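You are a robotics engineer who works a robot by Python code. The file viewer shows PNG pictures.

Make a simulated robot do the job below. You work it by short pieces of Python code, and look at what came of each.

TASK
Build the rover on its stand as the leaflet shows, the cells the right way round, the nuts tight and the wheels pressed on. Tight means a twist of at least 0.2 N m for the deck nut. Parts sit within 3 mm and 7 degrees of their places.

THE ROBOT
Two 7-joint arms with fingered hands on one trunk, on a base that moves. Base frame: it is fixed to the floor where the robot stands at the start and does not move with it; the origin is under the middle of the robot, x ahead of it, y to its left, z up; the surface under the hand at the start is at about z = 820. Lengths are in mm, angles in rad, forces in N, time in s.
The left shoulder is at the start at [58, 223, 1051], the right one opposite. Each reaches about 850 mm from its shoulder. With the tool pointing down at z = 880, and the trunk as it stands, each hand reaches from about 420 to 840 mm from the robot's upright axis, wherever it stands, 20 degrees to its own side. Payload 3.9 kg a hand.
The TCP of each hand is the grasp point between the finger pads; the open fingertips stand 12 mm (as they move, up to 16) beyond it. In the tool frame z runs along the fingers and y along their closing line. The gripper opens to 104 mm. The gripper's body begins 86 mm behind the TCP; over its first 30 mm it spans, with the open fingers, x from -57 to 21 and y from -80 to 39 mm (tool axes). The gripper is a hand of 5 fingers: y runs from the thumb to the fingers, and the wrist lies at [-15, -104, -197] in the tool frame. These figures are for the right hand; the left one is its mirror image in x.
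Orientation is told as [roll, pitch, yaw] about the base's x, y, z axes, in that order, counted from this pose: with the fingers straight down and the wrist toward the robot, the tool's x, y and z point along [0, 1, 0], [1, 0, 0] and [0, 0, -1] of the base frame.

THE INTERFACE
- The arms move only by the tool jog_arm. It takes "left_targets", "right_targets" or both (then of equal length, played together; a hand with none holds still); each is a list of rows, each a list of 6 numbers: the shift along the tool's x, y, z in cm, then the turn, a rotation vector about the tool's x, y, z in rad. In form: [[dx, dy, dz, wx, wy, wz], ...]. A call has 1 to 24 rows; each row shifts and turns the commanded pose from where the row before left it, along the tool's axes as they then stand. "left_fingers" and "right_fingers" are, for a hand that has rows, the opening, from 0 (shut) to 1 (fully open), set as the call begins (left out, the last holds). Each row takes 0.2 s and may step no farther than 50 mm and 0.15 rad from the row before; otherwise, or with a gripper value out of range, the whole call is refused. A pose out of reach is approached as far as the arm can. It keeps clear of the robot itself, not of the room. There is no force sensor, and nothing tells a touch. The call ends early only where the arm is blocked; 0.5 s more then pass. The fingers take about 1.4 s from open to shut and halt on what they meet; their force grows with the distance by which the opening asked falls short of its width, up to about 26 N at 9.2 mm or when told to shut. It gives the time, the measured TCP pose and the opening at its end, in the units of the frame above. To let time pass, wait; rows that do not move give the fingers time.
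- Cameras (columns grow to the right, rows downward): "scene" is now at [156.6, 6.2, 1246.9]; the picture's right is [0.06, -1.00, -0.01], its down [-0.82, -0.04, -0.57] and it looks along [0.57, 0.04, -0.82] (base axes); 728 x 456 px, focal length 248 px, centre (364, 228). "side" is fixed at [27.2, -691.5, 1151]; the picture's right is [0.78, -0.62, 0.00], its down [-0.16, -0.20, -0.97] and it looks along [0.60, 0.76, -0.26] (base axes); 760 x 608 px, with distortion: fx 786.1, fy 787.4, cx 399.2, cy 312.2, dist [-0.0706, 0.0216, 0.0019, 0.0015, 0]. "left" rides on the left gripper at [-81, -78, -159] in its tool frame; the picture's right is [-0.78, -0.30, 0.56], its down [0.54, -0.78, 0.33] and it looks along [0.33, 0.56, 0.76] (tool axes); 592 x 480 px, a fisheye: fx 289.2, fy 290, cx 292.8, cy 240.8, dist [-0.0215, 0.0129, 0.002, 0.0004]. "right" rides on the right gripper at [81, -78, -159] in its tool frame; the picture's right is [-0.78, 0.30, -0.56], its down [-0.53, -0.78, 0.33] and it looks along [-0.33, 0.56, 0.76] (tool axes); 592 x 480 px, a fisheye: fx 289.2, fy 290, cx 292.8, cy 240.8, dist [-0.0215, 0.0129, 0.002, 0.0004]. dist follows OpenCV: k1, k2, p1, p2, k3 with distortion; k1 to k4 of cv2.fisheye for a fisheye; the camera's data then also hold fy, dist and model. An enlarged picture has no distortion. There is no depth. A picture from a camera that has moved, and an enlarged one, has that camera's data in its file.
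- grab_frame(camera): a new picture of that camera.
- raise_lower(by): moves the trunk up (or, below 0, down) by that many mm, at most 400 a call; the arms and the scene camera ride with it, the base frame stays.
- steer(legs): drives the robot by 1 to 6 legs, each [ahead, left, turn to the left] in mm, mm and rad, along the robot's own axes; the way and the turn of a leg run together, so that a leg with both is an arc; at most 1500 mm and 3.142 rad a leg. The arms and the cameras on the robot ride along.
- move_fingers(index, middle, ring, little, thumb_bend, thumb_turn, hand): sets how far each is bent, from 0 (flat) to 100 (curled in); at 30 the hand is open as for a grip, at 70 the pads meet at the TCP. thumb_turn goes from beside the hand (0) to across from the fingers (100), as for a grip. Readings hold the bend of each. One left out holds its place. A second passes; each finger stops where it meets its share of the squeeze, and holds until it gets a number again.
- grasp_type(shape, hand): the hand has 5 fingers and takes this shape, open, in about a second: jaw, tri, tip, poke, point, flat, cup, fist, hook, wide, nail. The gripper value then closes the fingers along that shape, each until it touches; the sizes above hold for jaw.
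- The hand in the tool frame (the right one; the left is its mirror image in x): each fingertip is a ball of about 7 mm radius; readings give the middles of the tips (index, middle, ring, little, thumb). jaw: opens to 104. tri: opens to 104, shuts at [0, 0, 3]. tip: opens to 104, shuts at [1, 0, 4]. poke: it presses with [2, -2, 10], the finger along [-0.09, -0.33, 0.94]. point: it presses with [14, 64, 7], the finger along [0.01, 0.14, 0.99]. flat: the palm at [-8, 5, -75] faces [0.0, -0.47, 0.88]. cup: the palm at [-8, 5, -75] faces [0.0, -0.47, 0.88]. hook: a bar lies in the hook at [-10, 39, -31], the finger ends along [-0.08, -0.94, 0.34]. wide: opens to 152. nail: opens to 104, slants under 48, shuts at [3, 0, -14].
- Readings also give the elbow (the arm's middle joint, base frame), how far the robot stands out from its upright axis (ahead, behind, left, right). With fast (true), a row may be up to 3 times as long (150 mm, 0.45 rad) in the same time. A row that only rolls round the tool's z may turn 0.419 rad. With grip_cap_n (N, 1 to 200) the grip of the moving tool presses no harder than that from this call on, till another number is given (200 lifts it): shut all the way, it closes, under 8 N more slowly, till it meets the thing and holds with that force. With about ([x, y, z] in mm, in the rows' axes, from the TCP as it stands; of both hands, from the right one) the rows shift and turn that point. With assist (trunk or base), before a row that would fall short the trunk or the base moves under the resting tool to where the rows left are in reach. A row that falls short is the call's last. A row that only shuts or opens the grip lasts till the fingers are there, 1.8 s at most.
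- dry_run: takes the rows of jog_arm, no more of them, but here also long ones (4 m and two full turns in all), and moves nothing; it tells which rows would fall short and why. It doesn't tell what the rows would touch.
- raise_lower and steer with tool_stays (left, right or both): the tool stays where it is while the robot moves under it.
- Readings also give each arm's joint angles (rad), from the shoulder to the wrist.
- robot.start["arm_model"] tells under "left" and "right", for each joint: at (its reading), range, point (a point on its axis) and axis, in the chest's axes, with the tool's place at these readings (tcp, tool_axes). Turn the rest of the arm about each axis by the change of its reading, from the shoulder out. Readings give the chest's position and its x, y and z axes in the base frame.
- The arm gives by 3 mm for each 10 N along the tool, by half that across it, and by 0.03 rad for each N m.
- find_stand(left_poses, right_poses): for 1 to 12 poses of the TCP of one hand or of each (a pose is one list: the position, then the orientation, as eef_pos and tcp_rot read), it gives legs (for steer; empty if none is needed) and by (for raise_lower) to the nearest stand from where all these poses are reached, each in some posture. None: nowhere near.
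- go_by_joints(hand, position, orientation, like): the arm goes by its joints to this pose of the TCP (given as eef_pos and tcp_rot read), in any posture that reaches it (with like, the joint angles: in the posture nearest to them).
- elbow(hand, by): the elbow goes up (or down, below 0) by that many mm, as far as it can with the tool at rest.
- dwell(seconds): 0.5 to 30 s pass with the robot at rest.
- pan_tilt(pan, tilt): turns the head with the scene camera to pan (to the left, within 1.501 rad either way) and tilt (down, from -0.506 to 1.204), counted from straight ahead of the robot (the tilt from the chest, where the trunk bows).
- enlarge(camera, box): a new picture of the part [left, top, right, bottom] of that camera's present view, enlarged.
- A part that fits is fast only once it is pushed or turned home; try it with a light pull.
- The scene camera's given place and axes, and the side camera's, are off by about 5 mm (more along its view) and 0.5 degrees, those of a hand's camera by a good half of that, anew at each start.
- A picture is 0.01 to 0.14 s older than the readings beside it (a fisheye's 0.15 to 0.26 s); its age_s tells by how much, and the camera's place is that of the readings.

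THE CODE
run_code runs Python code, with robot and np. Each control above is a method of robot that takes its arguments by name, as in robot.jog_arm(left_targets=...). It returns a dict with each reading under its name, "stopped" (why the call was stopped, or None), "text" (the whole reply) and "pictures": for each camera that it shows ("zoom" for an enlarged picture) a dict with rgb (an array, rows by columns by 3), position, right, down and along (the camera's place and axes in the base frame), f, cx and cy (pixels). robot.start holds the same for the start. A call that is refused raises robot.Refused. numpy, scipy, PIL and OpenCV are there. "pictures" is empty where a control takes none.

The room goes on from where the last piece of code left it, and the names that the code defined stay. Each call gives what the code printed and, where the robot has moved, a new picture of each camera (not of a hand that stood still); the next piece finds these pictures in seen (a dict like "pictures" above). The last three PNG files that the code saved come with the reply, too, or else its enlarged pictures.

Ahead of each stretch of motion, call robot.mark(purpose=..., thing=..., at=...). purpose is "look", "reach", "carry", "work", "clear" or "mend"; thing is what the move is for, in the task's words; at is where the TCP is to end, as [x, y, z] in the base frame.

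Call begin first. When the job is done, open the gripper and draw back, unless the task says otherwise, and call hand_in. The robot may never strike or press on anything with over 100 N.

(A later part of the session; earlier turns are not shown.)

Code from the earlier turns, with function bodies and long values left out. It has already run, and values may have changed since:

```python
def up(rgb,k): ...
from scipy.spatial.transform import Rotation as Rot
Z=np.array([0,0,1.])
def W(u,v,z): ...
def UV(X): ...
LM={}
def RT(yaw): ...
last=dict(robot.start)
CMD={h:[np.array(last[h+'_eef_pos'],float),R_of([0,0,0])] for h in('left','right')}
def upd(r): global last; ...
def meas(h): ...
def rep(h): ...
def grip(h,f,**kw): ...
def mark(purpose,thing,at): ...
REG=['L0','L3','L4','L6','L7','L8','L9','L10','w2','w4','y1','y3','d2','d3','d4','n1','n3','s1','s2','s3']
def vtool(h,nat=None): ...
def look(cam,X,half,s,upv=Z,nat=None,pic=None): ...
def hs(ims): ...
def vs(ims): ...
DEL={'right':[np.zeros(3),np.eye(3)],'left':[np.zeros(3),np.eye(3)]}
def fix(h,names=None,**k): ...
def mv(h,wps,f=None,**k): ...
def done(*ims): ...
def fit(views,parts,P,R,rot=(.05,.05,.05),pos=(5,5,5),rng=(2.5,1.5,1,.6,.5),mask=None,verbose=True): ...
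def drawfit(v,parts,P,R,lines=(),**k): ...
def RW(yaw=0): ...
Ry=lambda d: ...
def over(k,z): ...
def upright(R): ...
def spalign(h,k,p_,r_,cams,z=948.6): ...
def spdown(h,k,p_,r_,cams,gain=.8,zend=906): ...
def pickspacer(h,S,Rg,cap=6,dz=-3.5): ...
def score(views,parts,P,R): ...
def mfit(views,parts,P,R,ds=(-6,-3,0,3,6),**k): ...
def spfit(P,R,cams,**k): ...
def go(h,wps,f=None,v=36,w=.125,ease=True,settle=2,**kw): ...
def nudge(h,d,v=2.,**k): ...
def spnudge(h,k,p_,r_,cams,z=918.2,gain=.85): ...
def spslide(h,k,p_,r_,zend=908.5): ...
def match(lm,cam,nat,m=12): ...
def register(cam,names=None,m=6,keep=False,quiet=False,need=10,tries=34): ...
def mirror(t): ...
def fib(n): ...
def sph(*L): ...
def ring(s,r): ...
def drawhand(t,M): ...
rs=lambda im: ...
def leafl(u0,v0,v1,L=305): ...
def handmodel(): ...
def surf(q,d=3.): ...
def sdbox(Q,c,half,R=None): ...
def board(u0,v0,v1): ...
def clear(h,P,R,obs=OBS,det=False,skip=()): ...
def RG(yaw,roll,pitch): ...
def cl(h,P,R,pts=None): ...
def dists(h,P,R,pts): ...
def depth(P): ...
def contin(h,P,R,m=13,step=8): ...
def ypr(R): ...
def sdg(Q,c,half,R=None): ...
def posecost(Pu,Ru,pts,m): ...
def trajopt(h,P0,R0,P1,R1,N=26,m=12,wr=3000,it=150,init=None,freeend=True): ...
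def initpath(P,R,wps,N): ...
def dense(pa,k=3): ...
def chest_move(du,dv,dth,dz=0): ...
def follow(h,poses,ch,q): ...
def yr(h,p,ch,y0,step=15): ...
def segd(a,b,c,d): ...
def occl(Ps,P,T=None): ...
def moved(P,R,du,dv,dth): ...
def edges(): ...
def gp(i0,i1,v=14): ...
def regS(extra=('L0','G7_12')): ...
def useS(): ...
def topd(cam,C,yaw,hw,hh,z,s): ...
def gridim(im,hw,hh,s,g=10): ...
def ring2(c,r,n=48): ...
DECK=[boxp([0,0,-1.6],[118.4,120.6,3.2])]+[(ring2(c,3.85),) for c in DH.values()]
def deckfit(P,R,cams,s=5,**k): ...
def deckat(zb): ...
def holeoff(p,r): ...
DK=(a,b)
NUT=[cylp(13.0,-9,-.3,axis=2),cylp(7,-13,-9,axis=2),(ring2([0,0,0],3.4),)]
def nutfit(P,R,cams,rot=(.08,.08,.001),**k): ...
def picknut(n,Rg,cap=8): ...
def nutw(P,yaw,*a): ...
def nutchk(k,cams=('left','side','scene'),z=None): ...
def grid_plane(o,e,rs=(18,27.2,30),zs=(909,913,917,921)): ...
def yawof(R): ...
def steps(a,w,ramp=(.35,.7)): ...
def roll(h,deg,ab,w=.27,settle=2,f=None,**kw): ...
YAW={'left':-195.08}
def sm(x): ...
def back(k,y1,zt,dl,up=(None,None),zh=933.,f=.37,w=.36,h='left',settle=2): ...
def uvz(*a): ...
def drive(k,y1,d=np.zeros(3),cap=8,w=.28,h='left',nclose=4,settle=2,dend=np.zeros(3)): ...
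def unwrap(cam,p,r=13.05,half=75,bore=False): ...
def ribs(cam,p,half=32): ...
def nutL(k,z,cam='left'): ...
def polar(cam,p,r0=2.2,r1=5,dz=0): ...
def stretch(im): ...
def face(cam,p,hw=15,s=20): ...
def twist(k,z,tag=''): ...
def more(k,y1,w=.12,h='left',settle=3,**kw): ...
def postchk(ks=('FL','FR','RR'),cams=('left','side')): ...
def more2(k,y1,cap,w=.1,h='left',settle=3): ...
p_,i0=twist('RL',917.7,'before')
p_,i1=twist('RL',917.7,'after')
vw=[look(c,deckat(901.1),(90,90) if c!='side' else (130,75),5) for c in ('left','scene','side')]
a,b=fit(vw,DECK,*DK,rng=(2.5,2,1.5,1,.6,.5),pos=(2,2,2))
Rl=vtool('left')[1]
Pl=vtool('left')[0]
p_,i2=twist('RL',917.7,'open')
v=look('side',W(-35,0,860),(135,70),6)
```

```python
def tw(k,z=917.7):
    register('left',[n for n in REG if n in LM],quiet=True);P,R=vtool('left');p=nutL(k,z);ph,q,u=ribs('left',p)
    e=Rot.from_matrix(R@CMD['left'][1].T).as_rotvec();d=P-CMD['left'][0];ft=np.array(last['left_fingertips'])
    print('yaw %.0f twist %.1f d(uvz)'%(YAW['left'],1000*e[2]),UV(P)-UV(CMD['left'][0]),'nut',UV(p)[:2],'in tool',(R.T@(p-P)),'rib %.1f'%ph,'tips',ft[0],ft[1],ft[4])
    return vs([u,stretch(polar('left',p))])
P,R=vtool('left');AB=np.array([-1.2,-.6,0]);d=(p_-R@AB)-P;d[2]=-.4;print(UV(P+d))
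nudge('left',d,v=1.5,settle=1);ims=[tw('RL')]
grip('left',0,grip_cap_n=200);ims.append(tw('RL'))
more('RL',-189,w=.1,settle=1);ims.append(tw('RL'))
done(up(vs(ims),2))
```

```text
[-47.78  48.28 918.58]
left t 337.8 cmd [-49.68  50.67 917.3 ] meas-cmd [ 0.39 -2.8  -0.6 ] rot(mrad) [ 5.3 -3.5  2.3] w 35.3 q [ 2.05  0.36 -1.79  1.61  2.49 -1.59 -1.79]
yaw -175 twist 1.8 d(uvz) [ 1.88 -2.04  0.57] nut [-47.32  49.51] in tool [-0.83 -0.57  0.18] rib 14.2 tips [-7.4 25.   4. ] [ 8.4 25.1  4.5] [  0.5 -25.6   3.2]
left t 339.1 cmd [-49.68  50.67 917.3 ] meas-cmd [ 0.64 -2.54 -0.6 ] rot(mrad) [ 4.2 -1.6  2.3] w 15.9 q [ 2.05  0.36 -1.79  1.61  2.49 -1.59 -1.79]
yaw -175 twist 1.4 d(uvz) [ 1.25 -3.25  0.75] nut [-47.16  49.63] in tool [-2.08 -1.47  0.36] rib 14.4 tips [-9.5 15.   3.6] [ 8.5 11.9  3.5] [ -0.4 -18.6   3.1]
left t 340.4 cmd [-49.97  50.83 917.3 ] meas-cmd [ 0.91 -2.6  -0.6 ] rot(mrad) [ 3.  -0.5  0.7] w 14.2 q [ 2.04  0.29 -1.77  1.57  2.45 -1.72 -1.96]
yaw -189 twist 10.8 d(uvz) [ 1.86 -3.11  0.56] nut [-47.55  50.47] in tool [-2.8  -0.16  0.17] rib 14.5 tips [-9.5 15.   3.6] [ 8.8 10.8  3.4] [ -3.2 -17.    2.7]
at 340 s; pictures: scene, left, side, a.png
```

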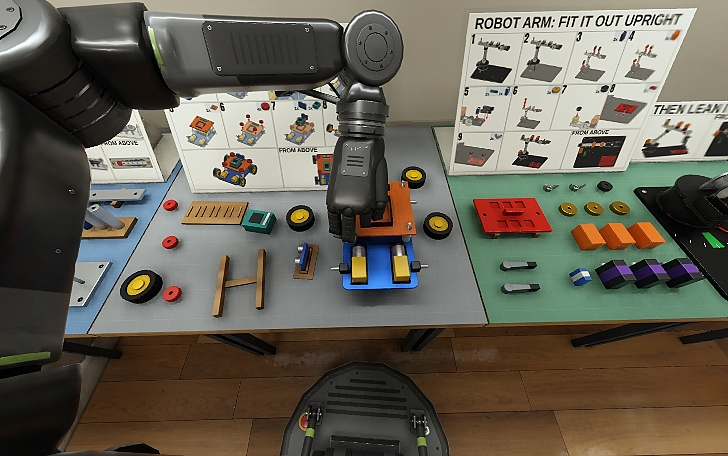

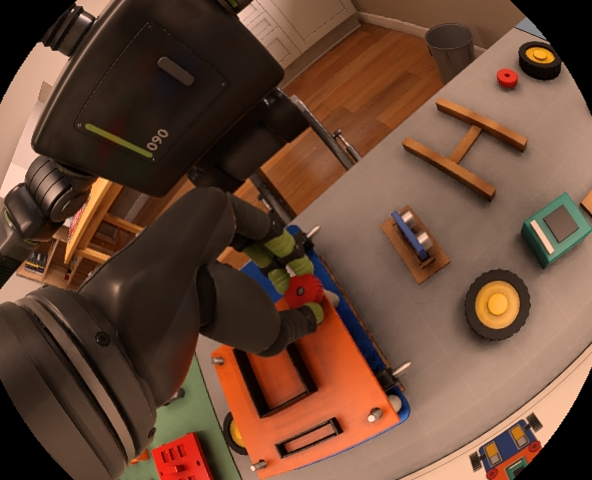

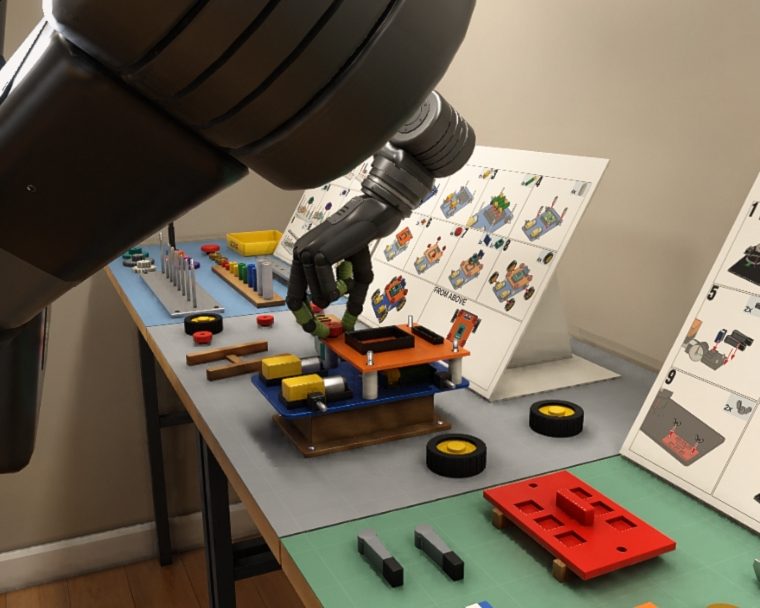

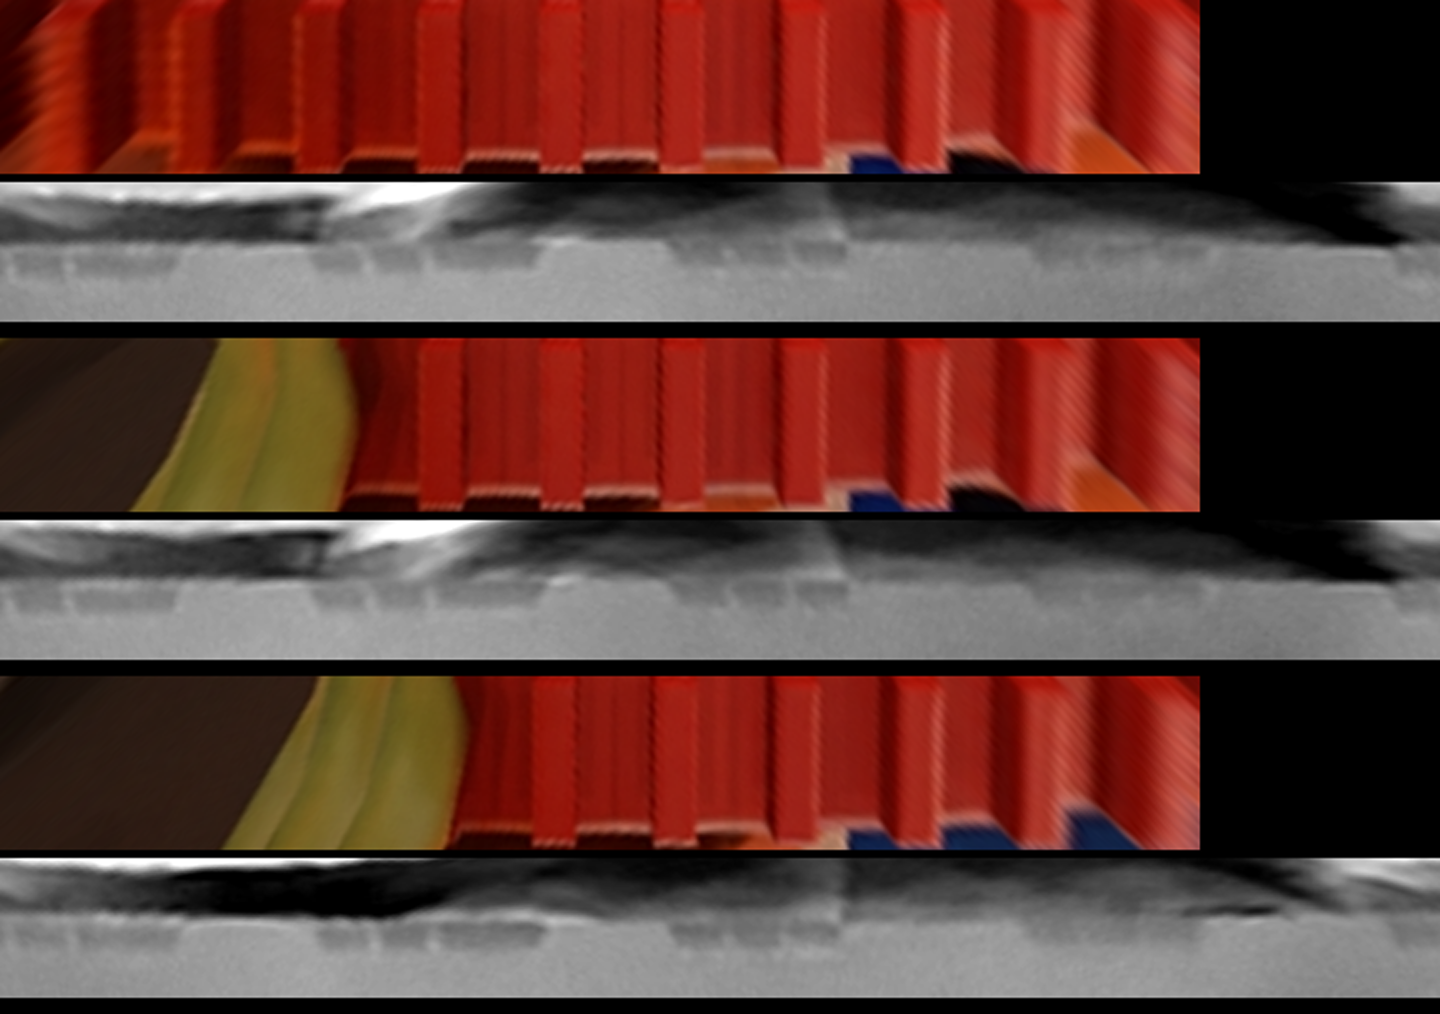

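```python
upd(robot.dwell(seconds=.5));rep('left');ims=[tw('RL')]
done(up(vs(ims),2))
```

```text
left t 340.9 cmd [-49.97  50.83 917.3 ] meas-cmd [ 1.1  -2.05 -0.2 ] rot(mrad) [ 3.3  1.5 -1.3] w 13.7 q [ 2.04  0.29 -1.77  1.57  2.45 -1.73 -1.96]
yaw -189 twist 0.2 d(uvz) [ 2.05 -2.67  0.51] nut [-47.62  50.47] in tool [-2.33  0.06  0.12] rib 14.4 tips [-9.5 15.   3.6] [10.4 11.7  3.4] [ -3.2 -17.    2.7]
at 341 s; pictures: scene, side, a.png
```

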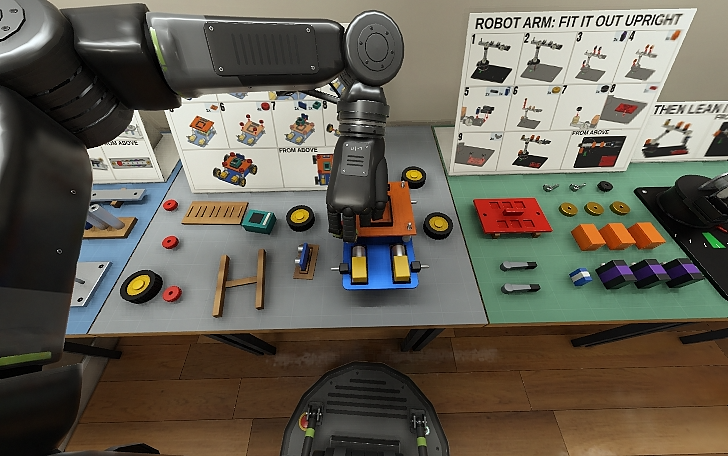

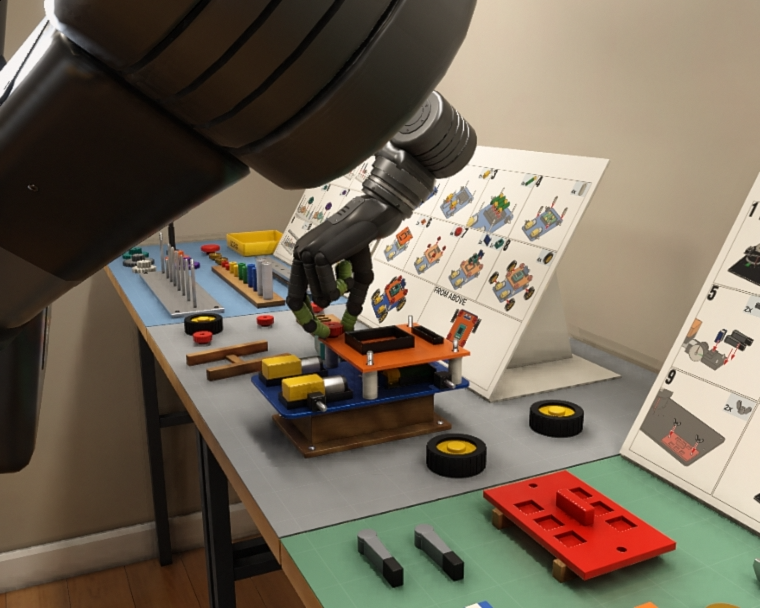

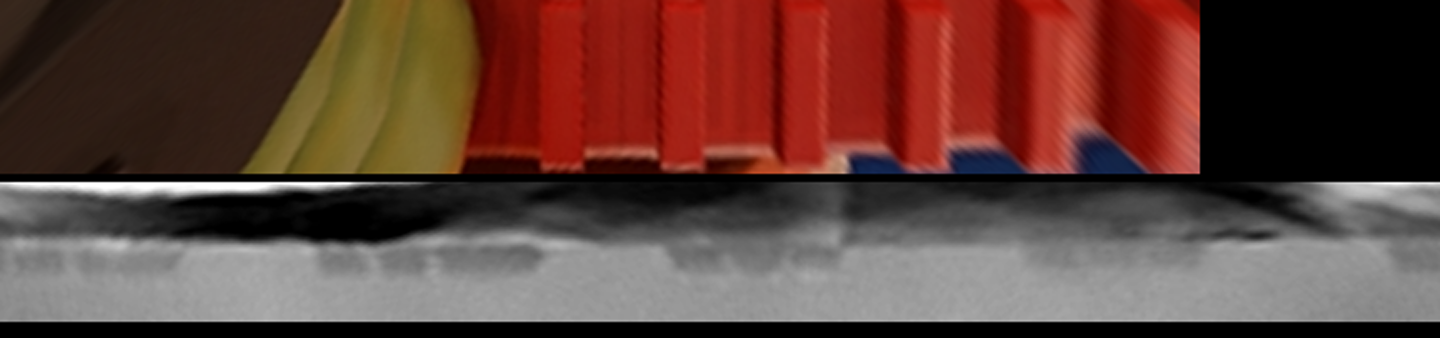

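```python
more('RL',-200,w=.1,settle=3);ims.append(tw('RL'))
done(up(vs(ims),2))
```

```text
left t 342.6 cmd [-50.16  51.   917.3 ] meas-cmd [-5.45 -2.75  1.  ] rot(mrad) [ 5.5  3.3 -2.4] w 4.9 q [ 2.03  0.24 -1.76  1.57  2.42 -1.81 -2.09]
yaw -200 twist -1.8 d(uvz) [-4.82 -3.34  1.64] nut [-46.18  50.22] in tool [-5.43 -7.39  1.22] rib 14.9 tips [-6.5  8.5  3.4] [7.5 7.3 2.2] [ 9.1  4.2 -3.5]
at 343 s; pictures: scene, left, side, a.png
```

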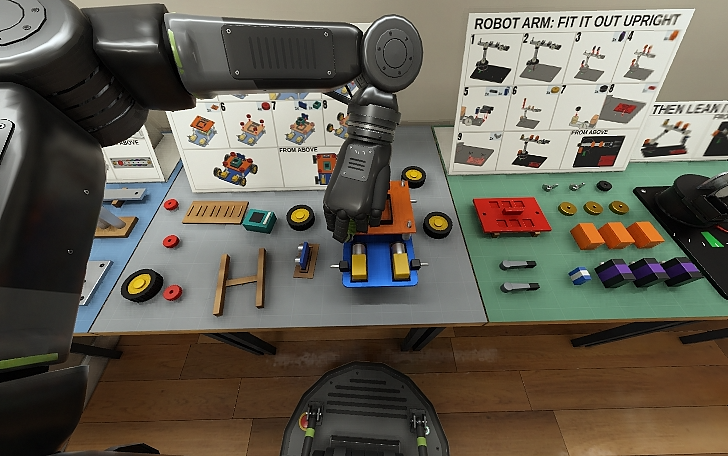

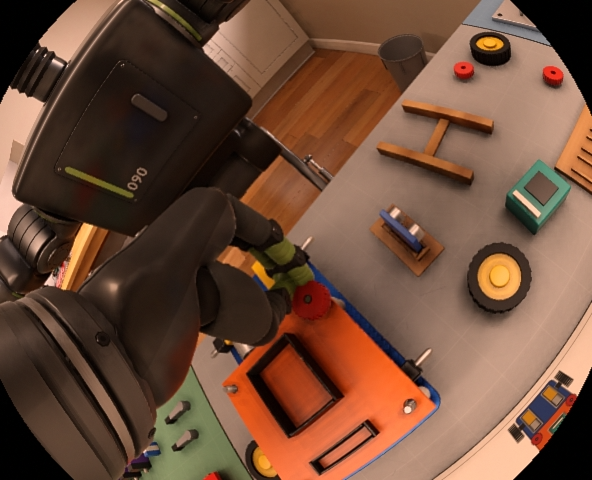

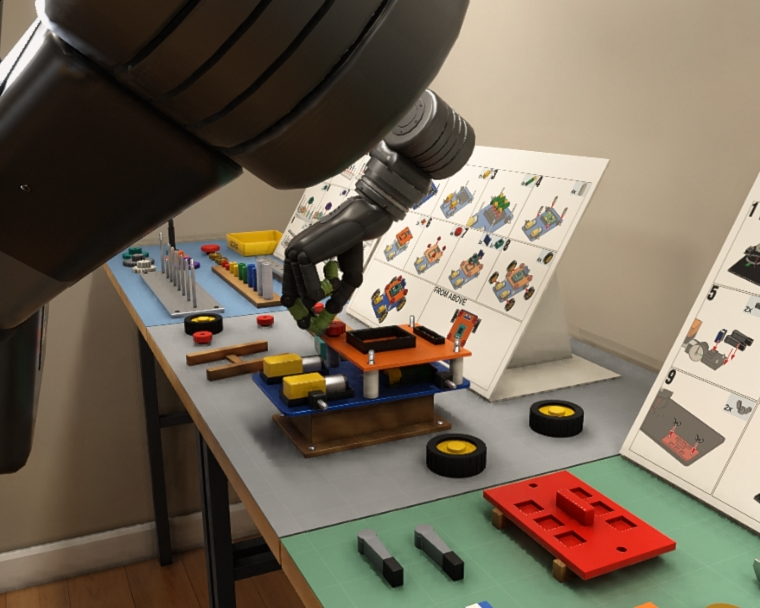

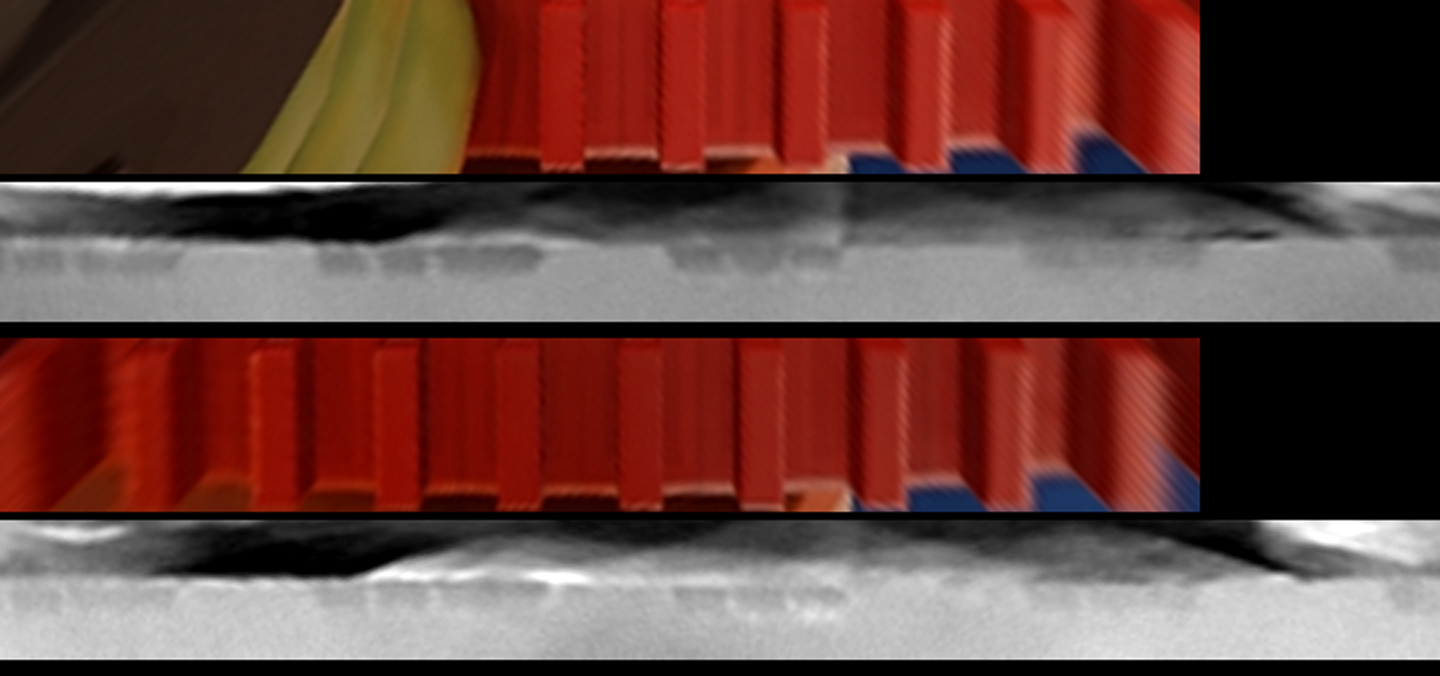

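```python
mark('mend','nut',over('RL',940))
c,R=CMD['left'];d=uvz(-9.5,1.0,0)
go('left',[(c+d*.75,R,2.5),(c+d+3*Z,R,3),(c+d+18*Z,R,8)],settle=2)
print(last['left_fingertips'])
fix('left');register('side');register('scene')
im=postchk(('FL','FR','RR'),('left','side'))
done(im,look('side',W(-35,0,885),(135,70),6)['rgb'])
```

```text
left t 344.8 cmd [-59.66  52.   935.3 ] meas-cmd [-0.92 -1.54  0.2 ] rot(mrad) [ 7.5 -2.7  3.7] w 0.1 q [ 2.06  0.25 -1.74  1.59  2.44 -1.81 -2.06]
[[-3.9, -7.9, -2.2], [8.1, 5.7, 3.8], [24.7, -4.8, -65.1], [36.3, -6.3, -71.0], [6.5, 3.3, -2.1]]
left reg n 10 med 0.04 bad [] e [ 0.35  2.46 -0.63]
left true [-58.44  49.34 935.75] true-cmd [ 1.22 -2.65  0.45] rot mrad [ 6.7 -1.8  2.5]
side reg n 10 med 0.04 bad [] e [ 0.74 -0.26  0.23]
scene reg n 10 med 0.06 bad [] e [ 0.45 -0.76  0.32]
FL [ 0.24  0.24 -0.05]; FR [0.79 0.1  0.01]; RR [ 0.85 -0.31 -0.02];
at 345 s; pictures: scene, left, side, a.png, b.png
```

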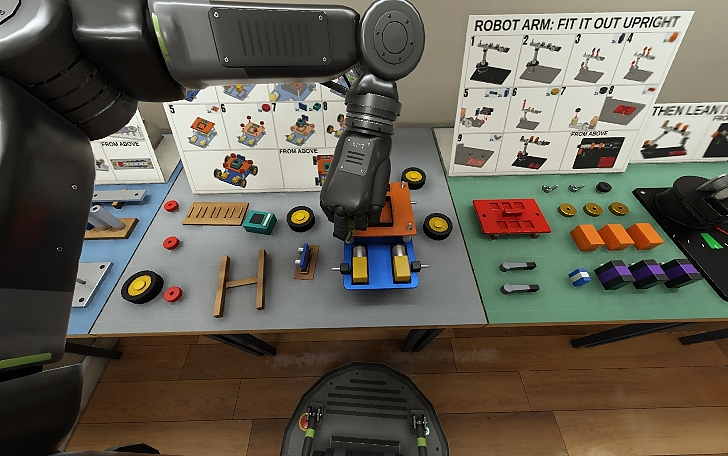

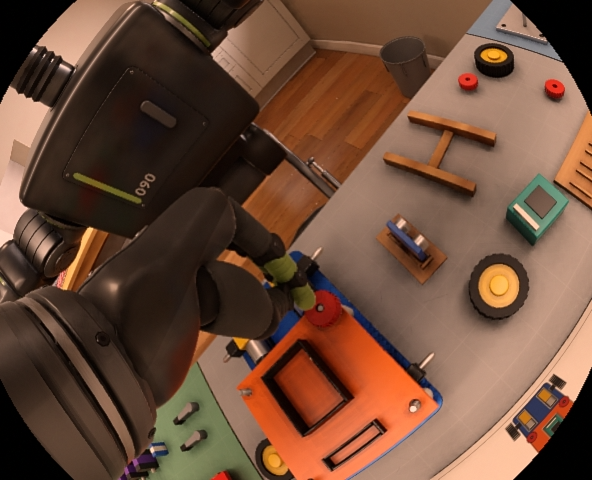

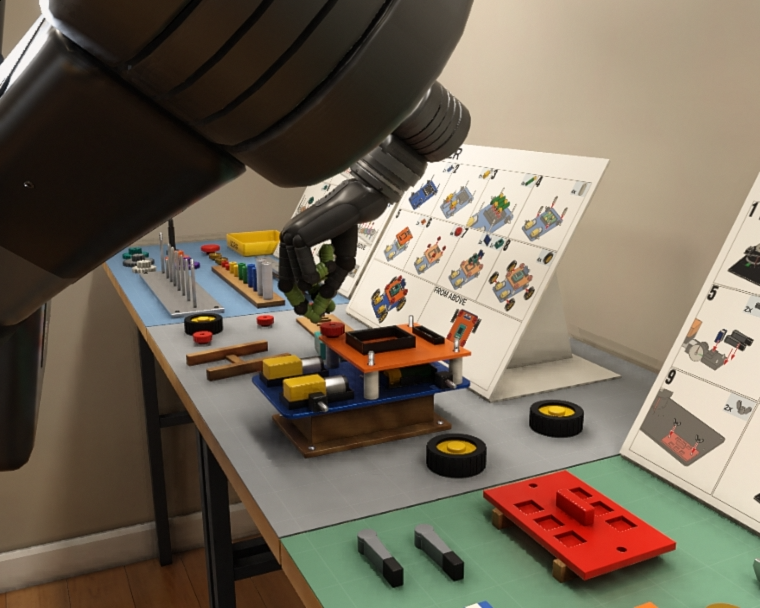

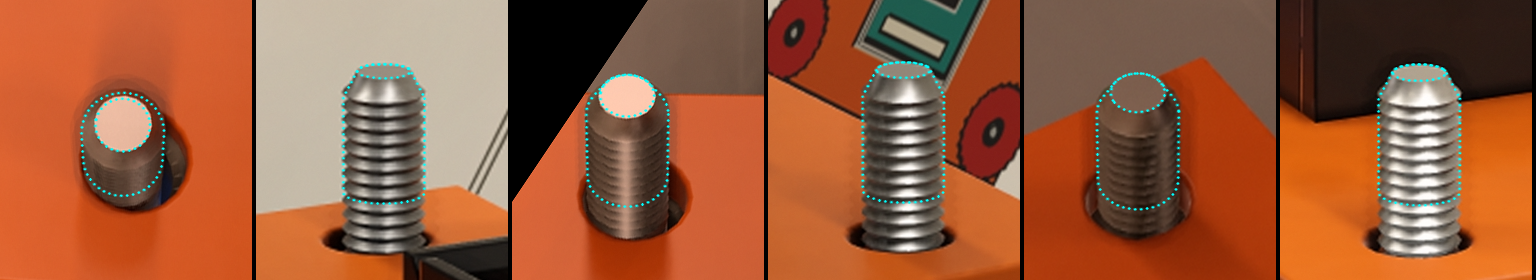

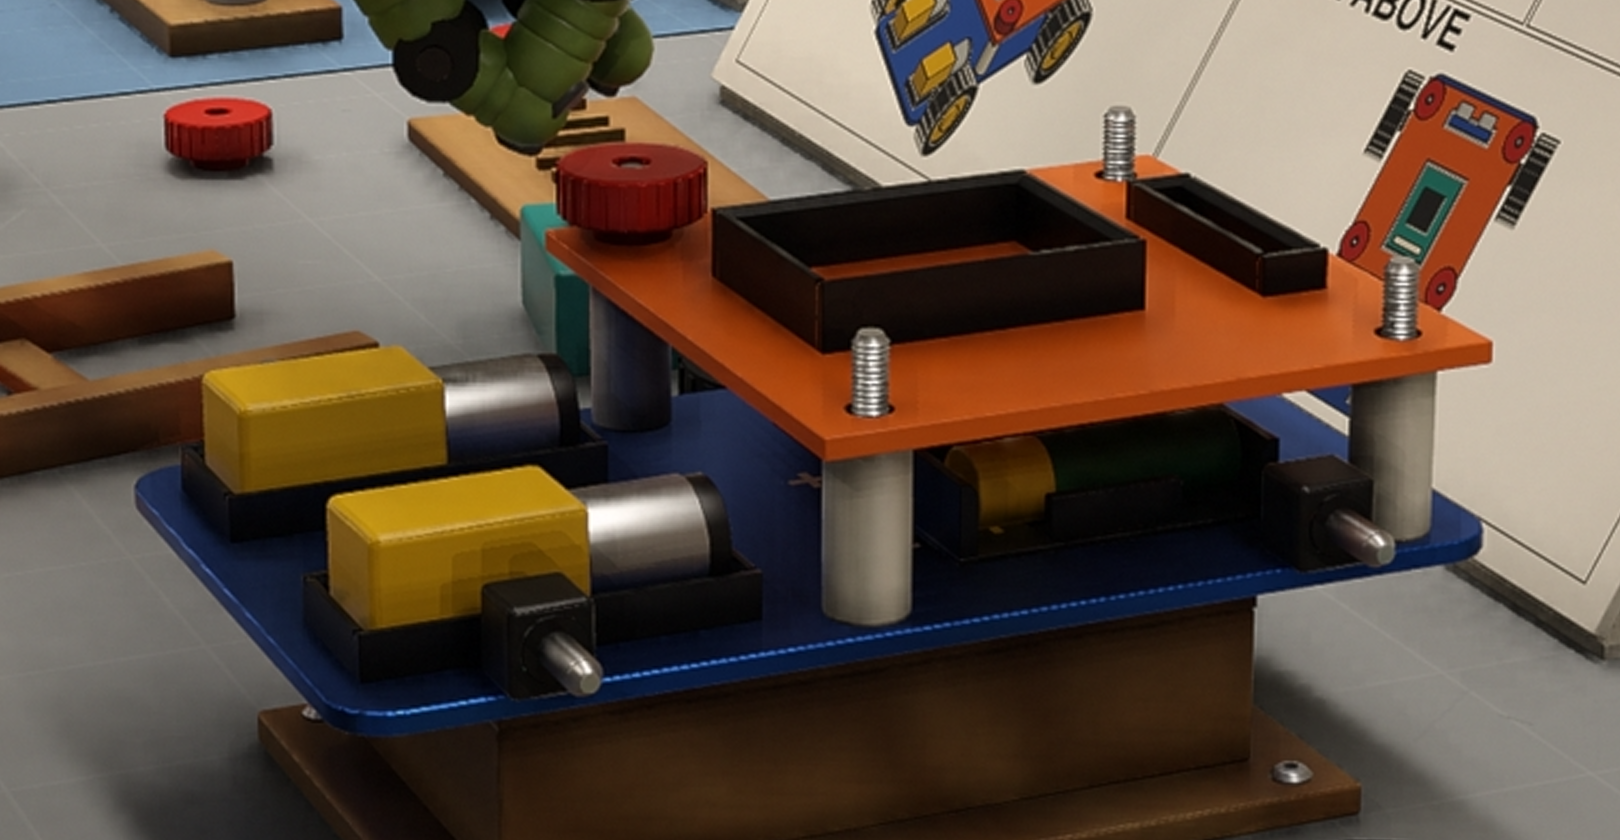

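```python
AB=np.array([.3,-.8,0]);pn=nutL('RL',917.7);print(UV(pn))
mark('work','nut',over('RL',918.3))
DEL['left']=[uvz(1.0,-2.0,.9),np.eye(3)];R1=RT(-150);YAW['left']=-150
g=pn+.6*Z-R1@AB
mv('left',[(g+17*Z,RT(-175),8),(g+14*Z,R1,8),(g+4*Z,R1,6),(g,R1,3)],f=.37,w=.14,settle=3)
def pl(tag):
    register('left',[n for n in REG if n in LM],quiet=True);register('side',quiet=True);P,R=vtool('left')
    p,r,im=nutfit(pn,RW(),('left','scene'),rot=(.003,.003,.001),verbose=False);ft=np.array(last['left_fingertips'])
    print(tag,'d(uvz)',UV(P)-UV(CMD['left'][0]),'nut',UV(p),'in tool',R.T@(p-P),'tips',ft[0],ft[1],ft[4],'w',last['left_width'])
    return look('left',P+R@[0,0,3],(32,24),8,upv=-R[:,2])['rgb']
register('scene');ims=[pl('open')]
done(hs(ims))
```

```text
[-47.19  49.7  917.7 ]
left t 347.7 cmd [-49.03  51.56 917.4 ] meas-cmd [-0.73 -1.95 -0.1 ] rot(mrad) [-2.5 -3.7  2.2] w 36.7 q [ 2.08  0.5  -1.79  1.73  2.49 -1.35 -1.46]
scene reg n 10 med 0.06 bad [] e [ 0.08 -0.48  0.11]
Traceback (most recent call last):
  File "code150", line 11, in <module>
    register('scene');ims=[pl('open')]
                           ~~^^^^^^^^
  File "code150", line 8, in pl
    p,r,im=nutfit(pn,RW(),('left','scene'),rot=(.003,.003,.001),verbose=False);ft=np.array(last['left_fingertips'])
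           ~~~~~~^^^^^^^^^^^^^^^^^^^^^^^^^^^^^^^^^^^^^^^^^^^^^^^^^^^^^^^^^^^^^
  File "code121", line 4, in nutfit
    p_,r_=mfit(vw,NUT,P,R,rot=rot,ds=(-2,0,2),**k);print('tilt u,v deg',np.degrees([r_[:,2]@U,r_[:,2]@V]))
          ~~~~^^^^^^^^^^^^^^^^^^^^^^^^^^^^^^^^^^^^
  File "code69", line 11, in mfit
    p0,r0=fit(views[:1],parts,P,R,verbose=False,**{**k,'pos':(2,2,2)});a=p0-views[0]['position'];a/=np.linalg.norm(a);best=None
          ~~~^^^^^^^^^^^^^^^^^^^^^^^^^^^^^^^^^^^^^^^^^^^^^^^^^^^^^^^^^
TypeError: fit() got multiple values for keyword argument 'verbose'
at 348 s; pictures: scene, left, side, 3733_zoom.png, 3734_zoom.png, 3735_zoom.png
```

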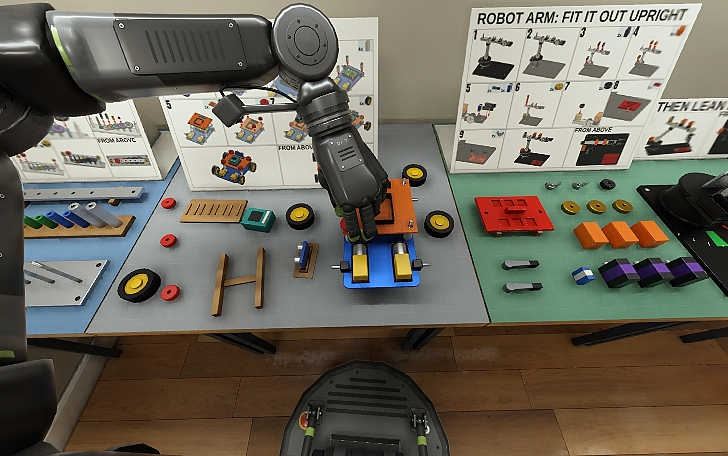

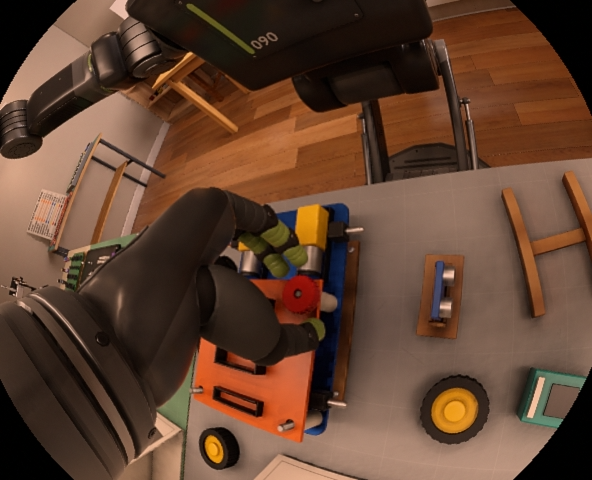

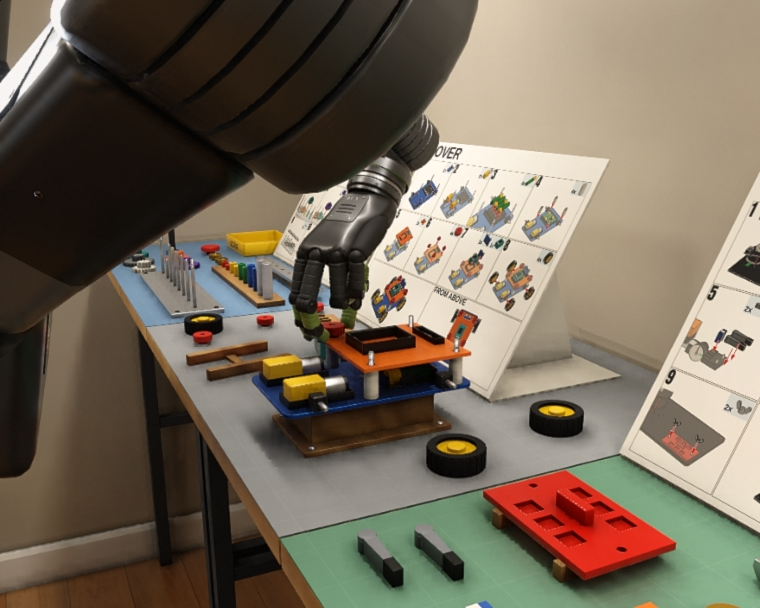

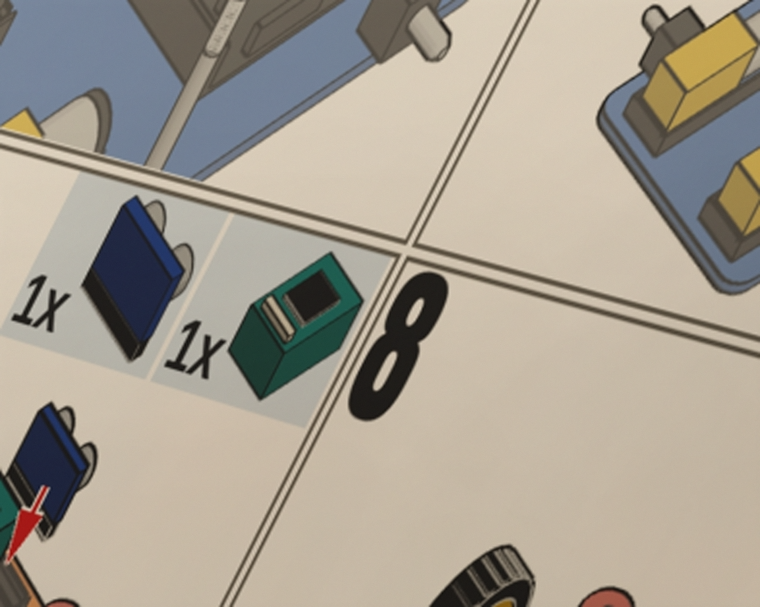

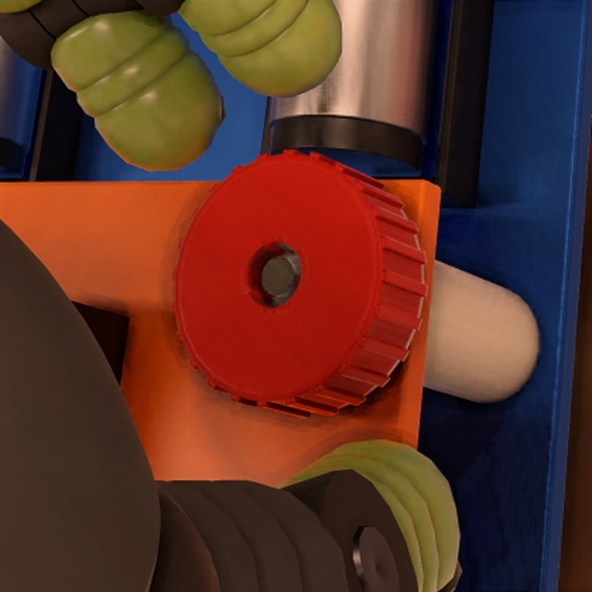

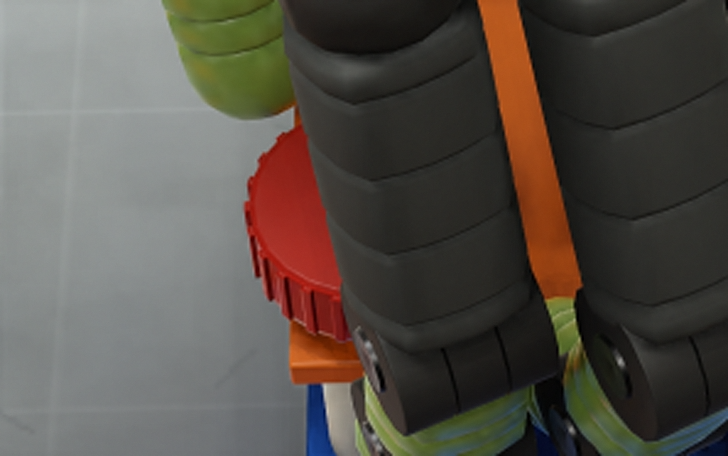

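```python
def pl(tag):
    register('left',[n for n in REG if n in LM],quiet=True);P,R=vtool('left')
    vw=[look(c,pn-5*Z,(24,20),10) for c in('left','side')]
    p,r=fit(vw,NUT,pn,RW(),rot=(.003,.003,.001),pos=(1.5,1.5,1.5),rng=(1.5,1,.6,.5),verbose=False);ft=np.array(last['left_fingertips'])
    print(tag,'d(uvz)',UV(P)-UV(CMD['left'][0]),'rd',UV(meas('left')[0])-UV(CMD['left'][0]),'nut',UV(p),'in tool',R.T@(p-P),'tips',ft[0],ft[1],ft[4],'w',last['left_width'])
    return hs([look('left',P+R@[0,0,3],(32,20),8,upv=-R[:,2])['rgb'],drawfit(look('side',pn,(32,20),8),NUT,p,r)])
ims=[pl('open')]
grip('left',.1,grip_cap_n=6);ims.append(pl('grip'))
nudge('left',2.5*Z,v=1.3,settle=3);ims.append(pl('pull2.5'))
done(vs(ims))
```

```text
open d(uvz) [ 1.62 -2.28  0.6 ] rd [-0.73 -1.95 -0.1 ] nut [-47.11  49.81 917.91] in tool [-0.31 -0.52  0.09] tips [-7.8 26.6  4.2] [ 9.  25.9  3.5] [  0.1 -27.8   3.5] w 36.7
left t 348.9 cmd [-49.03  51.56 917.4 ] meas-cmd [-0.29 -1.65 -0.4 ] rot(mrad) [-2.5 -3.7  2.2] w 22.2 q [ 2.08  0.5  -1.79  1.73  2.49 -1.35 -1.46]
grip d(uvz) [ 2.28 -1.81  0.24] rd [-0.29 -1.65 -0.4 ] nut [-47.19  49.76 917.72] in tool [-0.23  0.37 -0.07] tips [-8.3 16.1  3. ] [ 8.6 16.2  3. ] [  0.3 -17.9   2.6] w 22.2
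left t 350.4 cmd [-49.03  51.56 919.9 ] meas-cmd [ 0.81 -0.59 -1.  ] rot(mrad) [-2.5 -3.7  2.2] w 19.2 q [ 2.08  0.5  -1.79  1.73  2.49 -1.36 -1.45]
pull2.5 d(uvz) [ 2.08 -2.02 -0.4 ] rd [ 0.81 -0.59 -1.  ] nut [-47.11  49.48 918.17] in tool [-0.03  0.16  1.33] tips [-8.3 15.   3. ] [ 8.6 16.2  3. ] [  0.6 -17.7   2.5] w 19.2
at 350 s; pictures: scene, left, side, a.png
```

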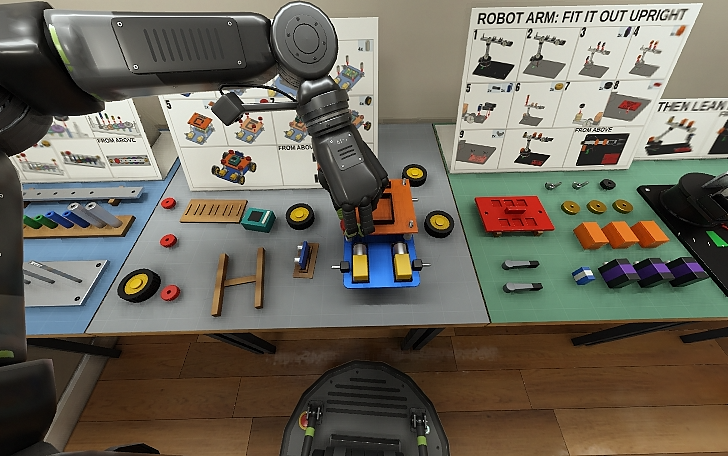

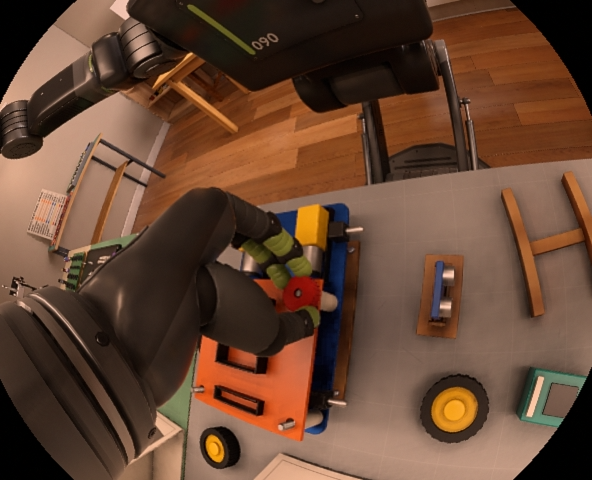

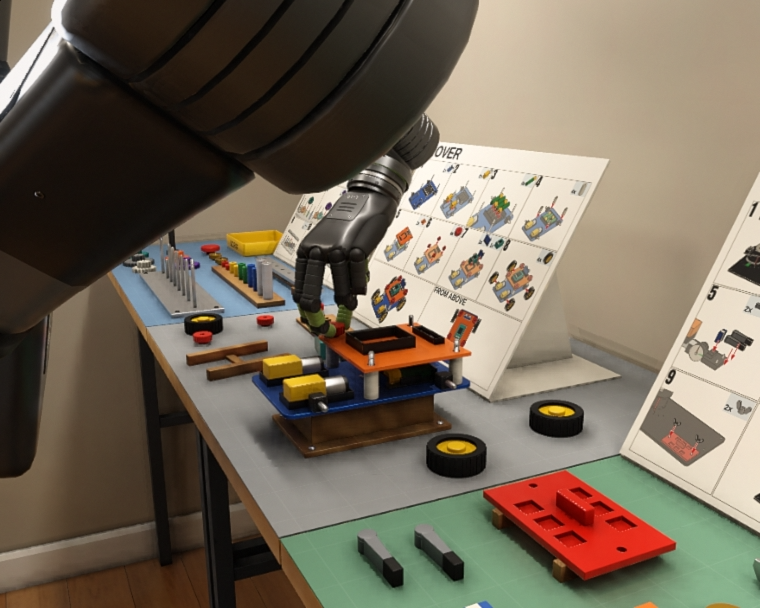

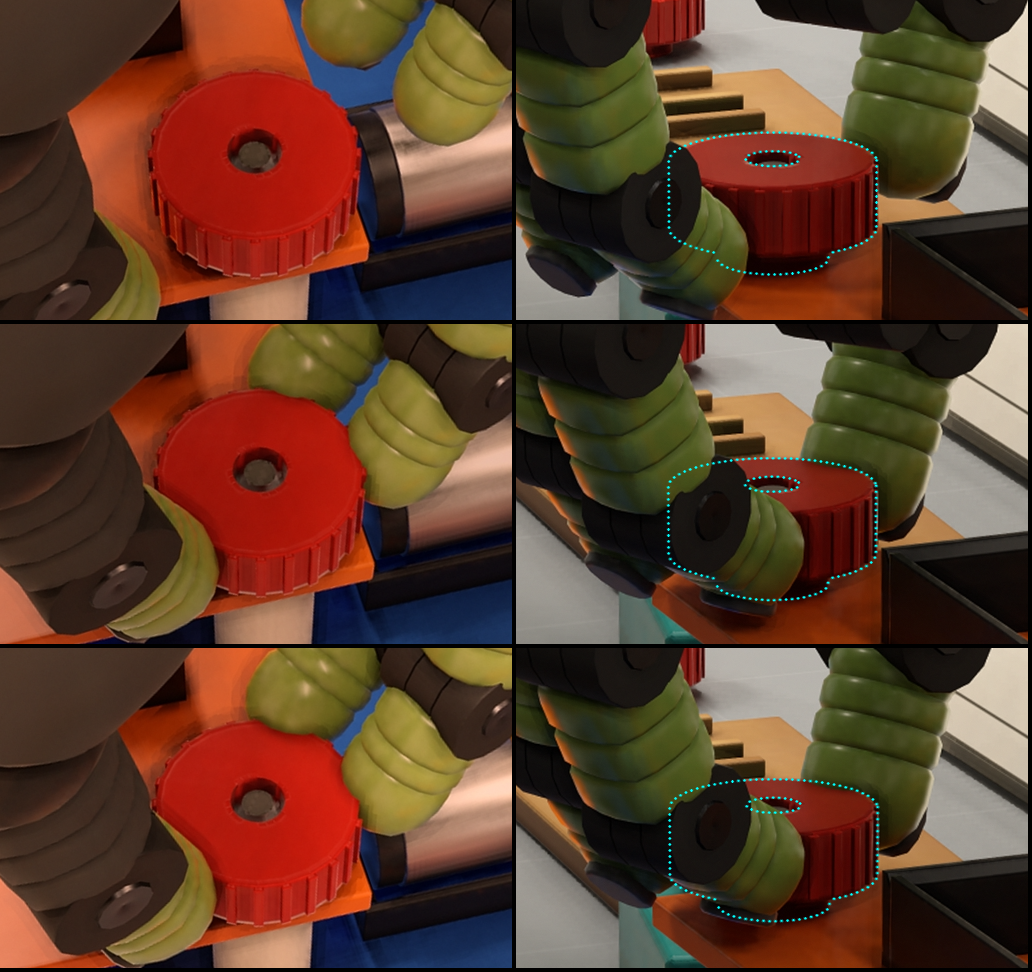

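```python
nudge('left',1.5*Z,v=1.,settle=3);ims.append(pl('pull4'))
upd(robot.dwell(seconds=1.0));ims.append(pl('wait'))
done(vs(ims[-3:]))
```

```text
left t 351.8 cmd [-49.03  51.56 921.4 ] meas-cmd [-0.87 -2.29 -1.7 ] rot(mrad) [-2.5 -3.7  2.2] w 18.7 q [ 2.08  0.5  -1.79  1.73  2.5  -1.36 -1.45]
pull4 d(uvz) [ 1.56 -2.15 -0.44] rd [-0.87 -2.29 -1.7 ] nut [-47.5   49.2  919.02] in tool [0.16 0.13 1.94] tips [-7.7 15.5  2.4] [ 8.6 16.2  3. ] [  0.6 -17.7   2.5] w 18.7
wait d(uvz) [ 1.73 -2.14 -0.31] rd [-0.87 -2.29 -1.6 ] nut [-47.54  49.28 918.93] in tool [-0.    0.27  2.16] tips [-7.7 15.5  2.4] [ 9.6 15.9  3.6] [  0.6 -17.7   2.5] w 18.0
at 353 s; pictures: scene, side, a.png
```

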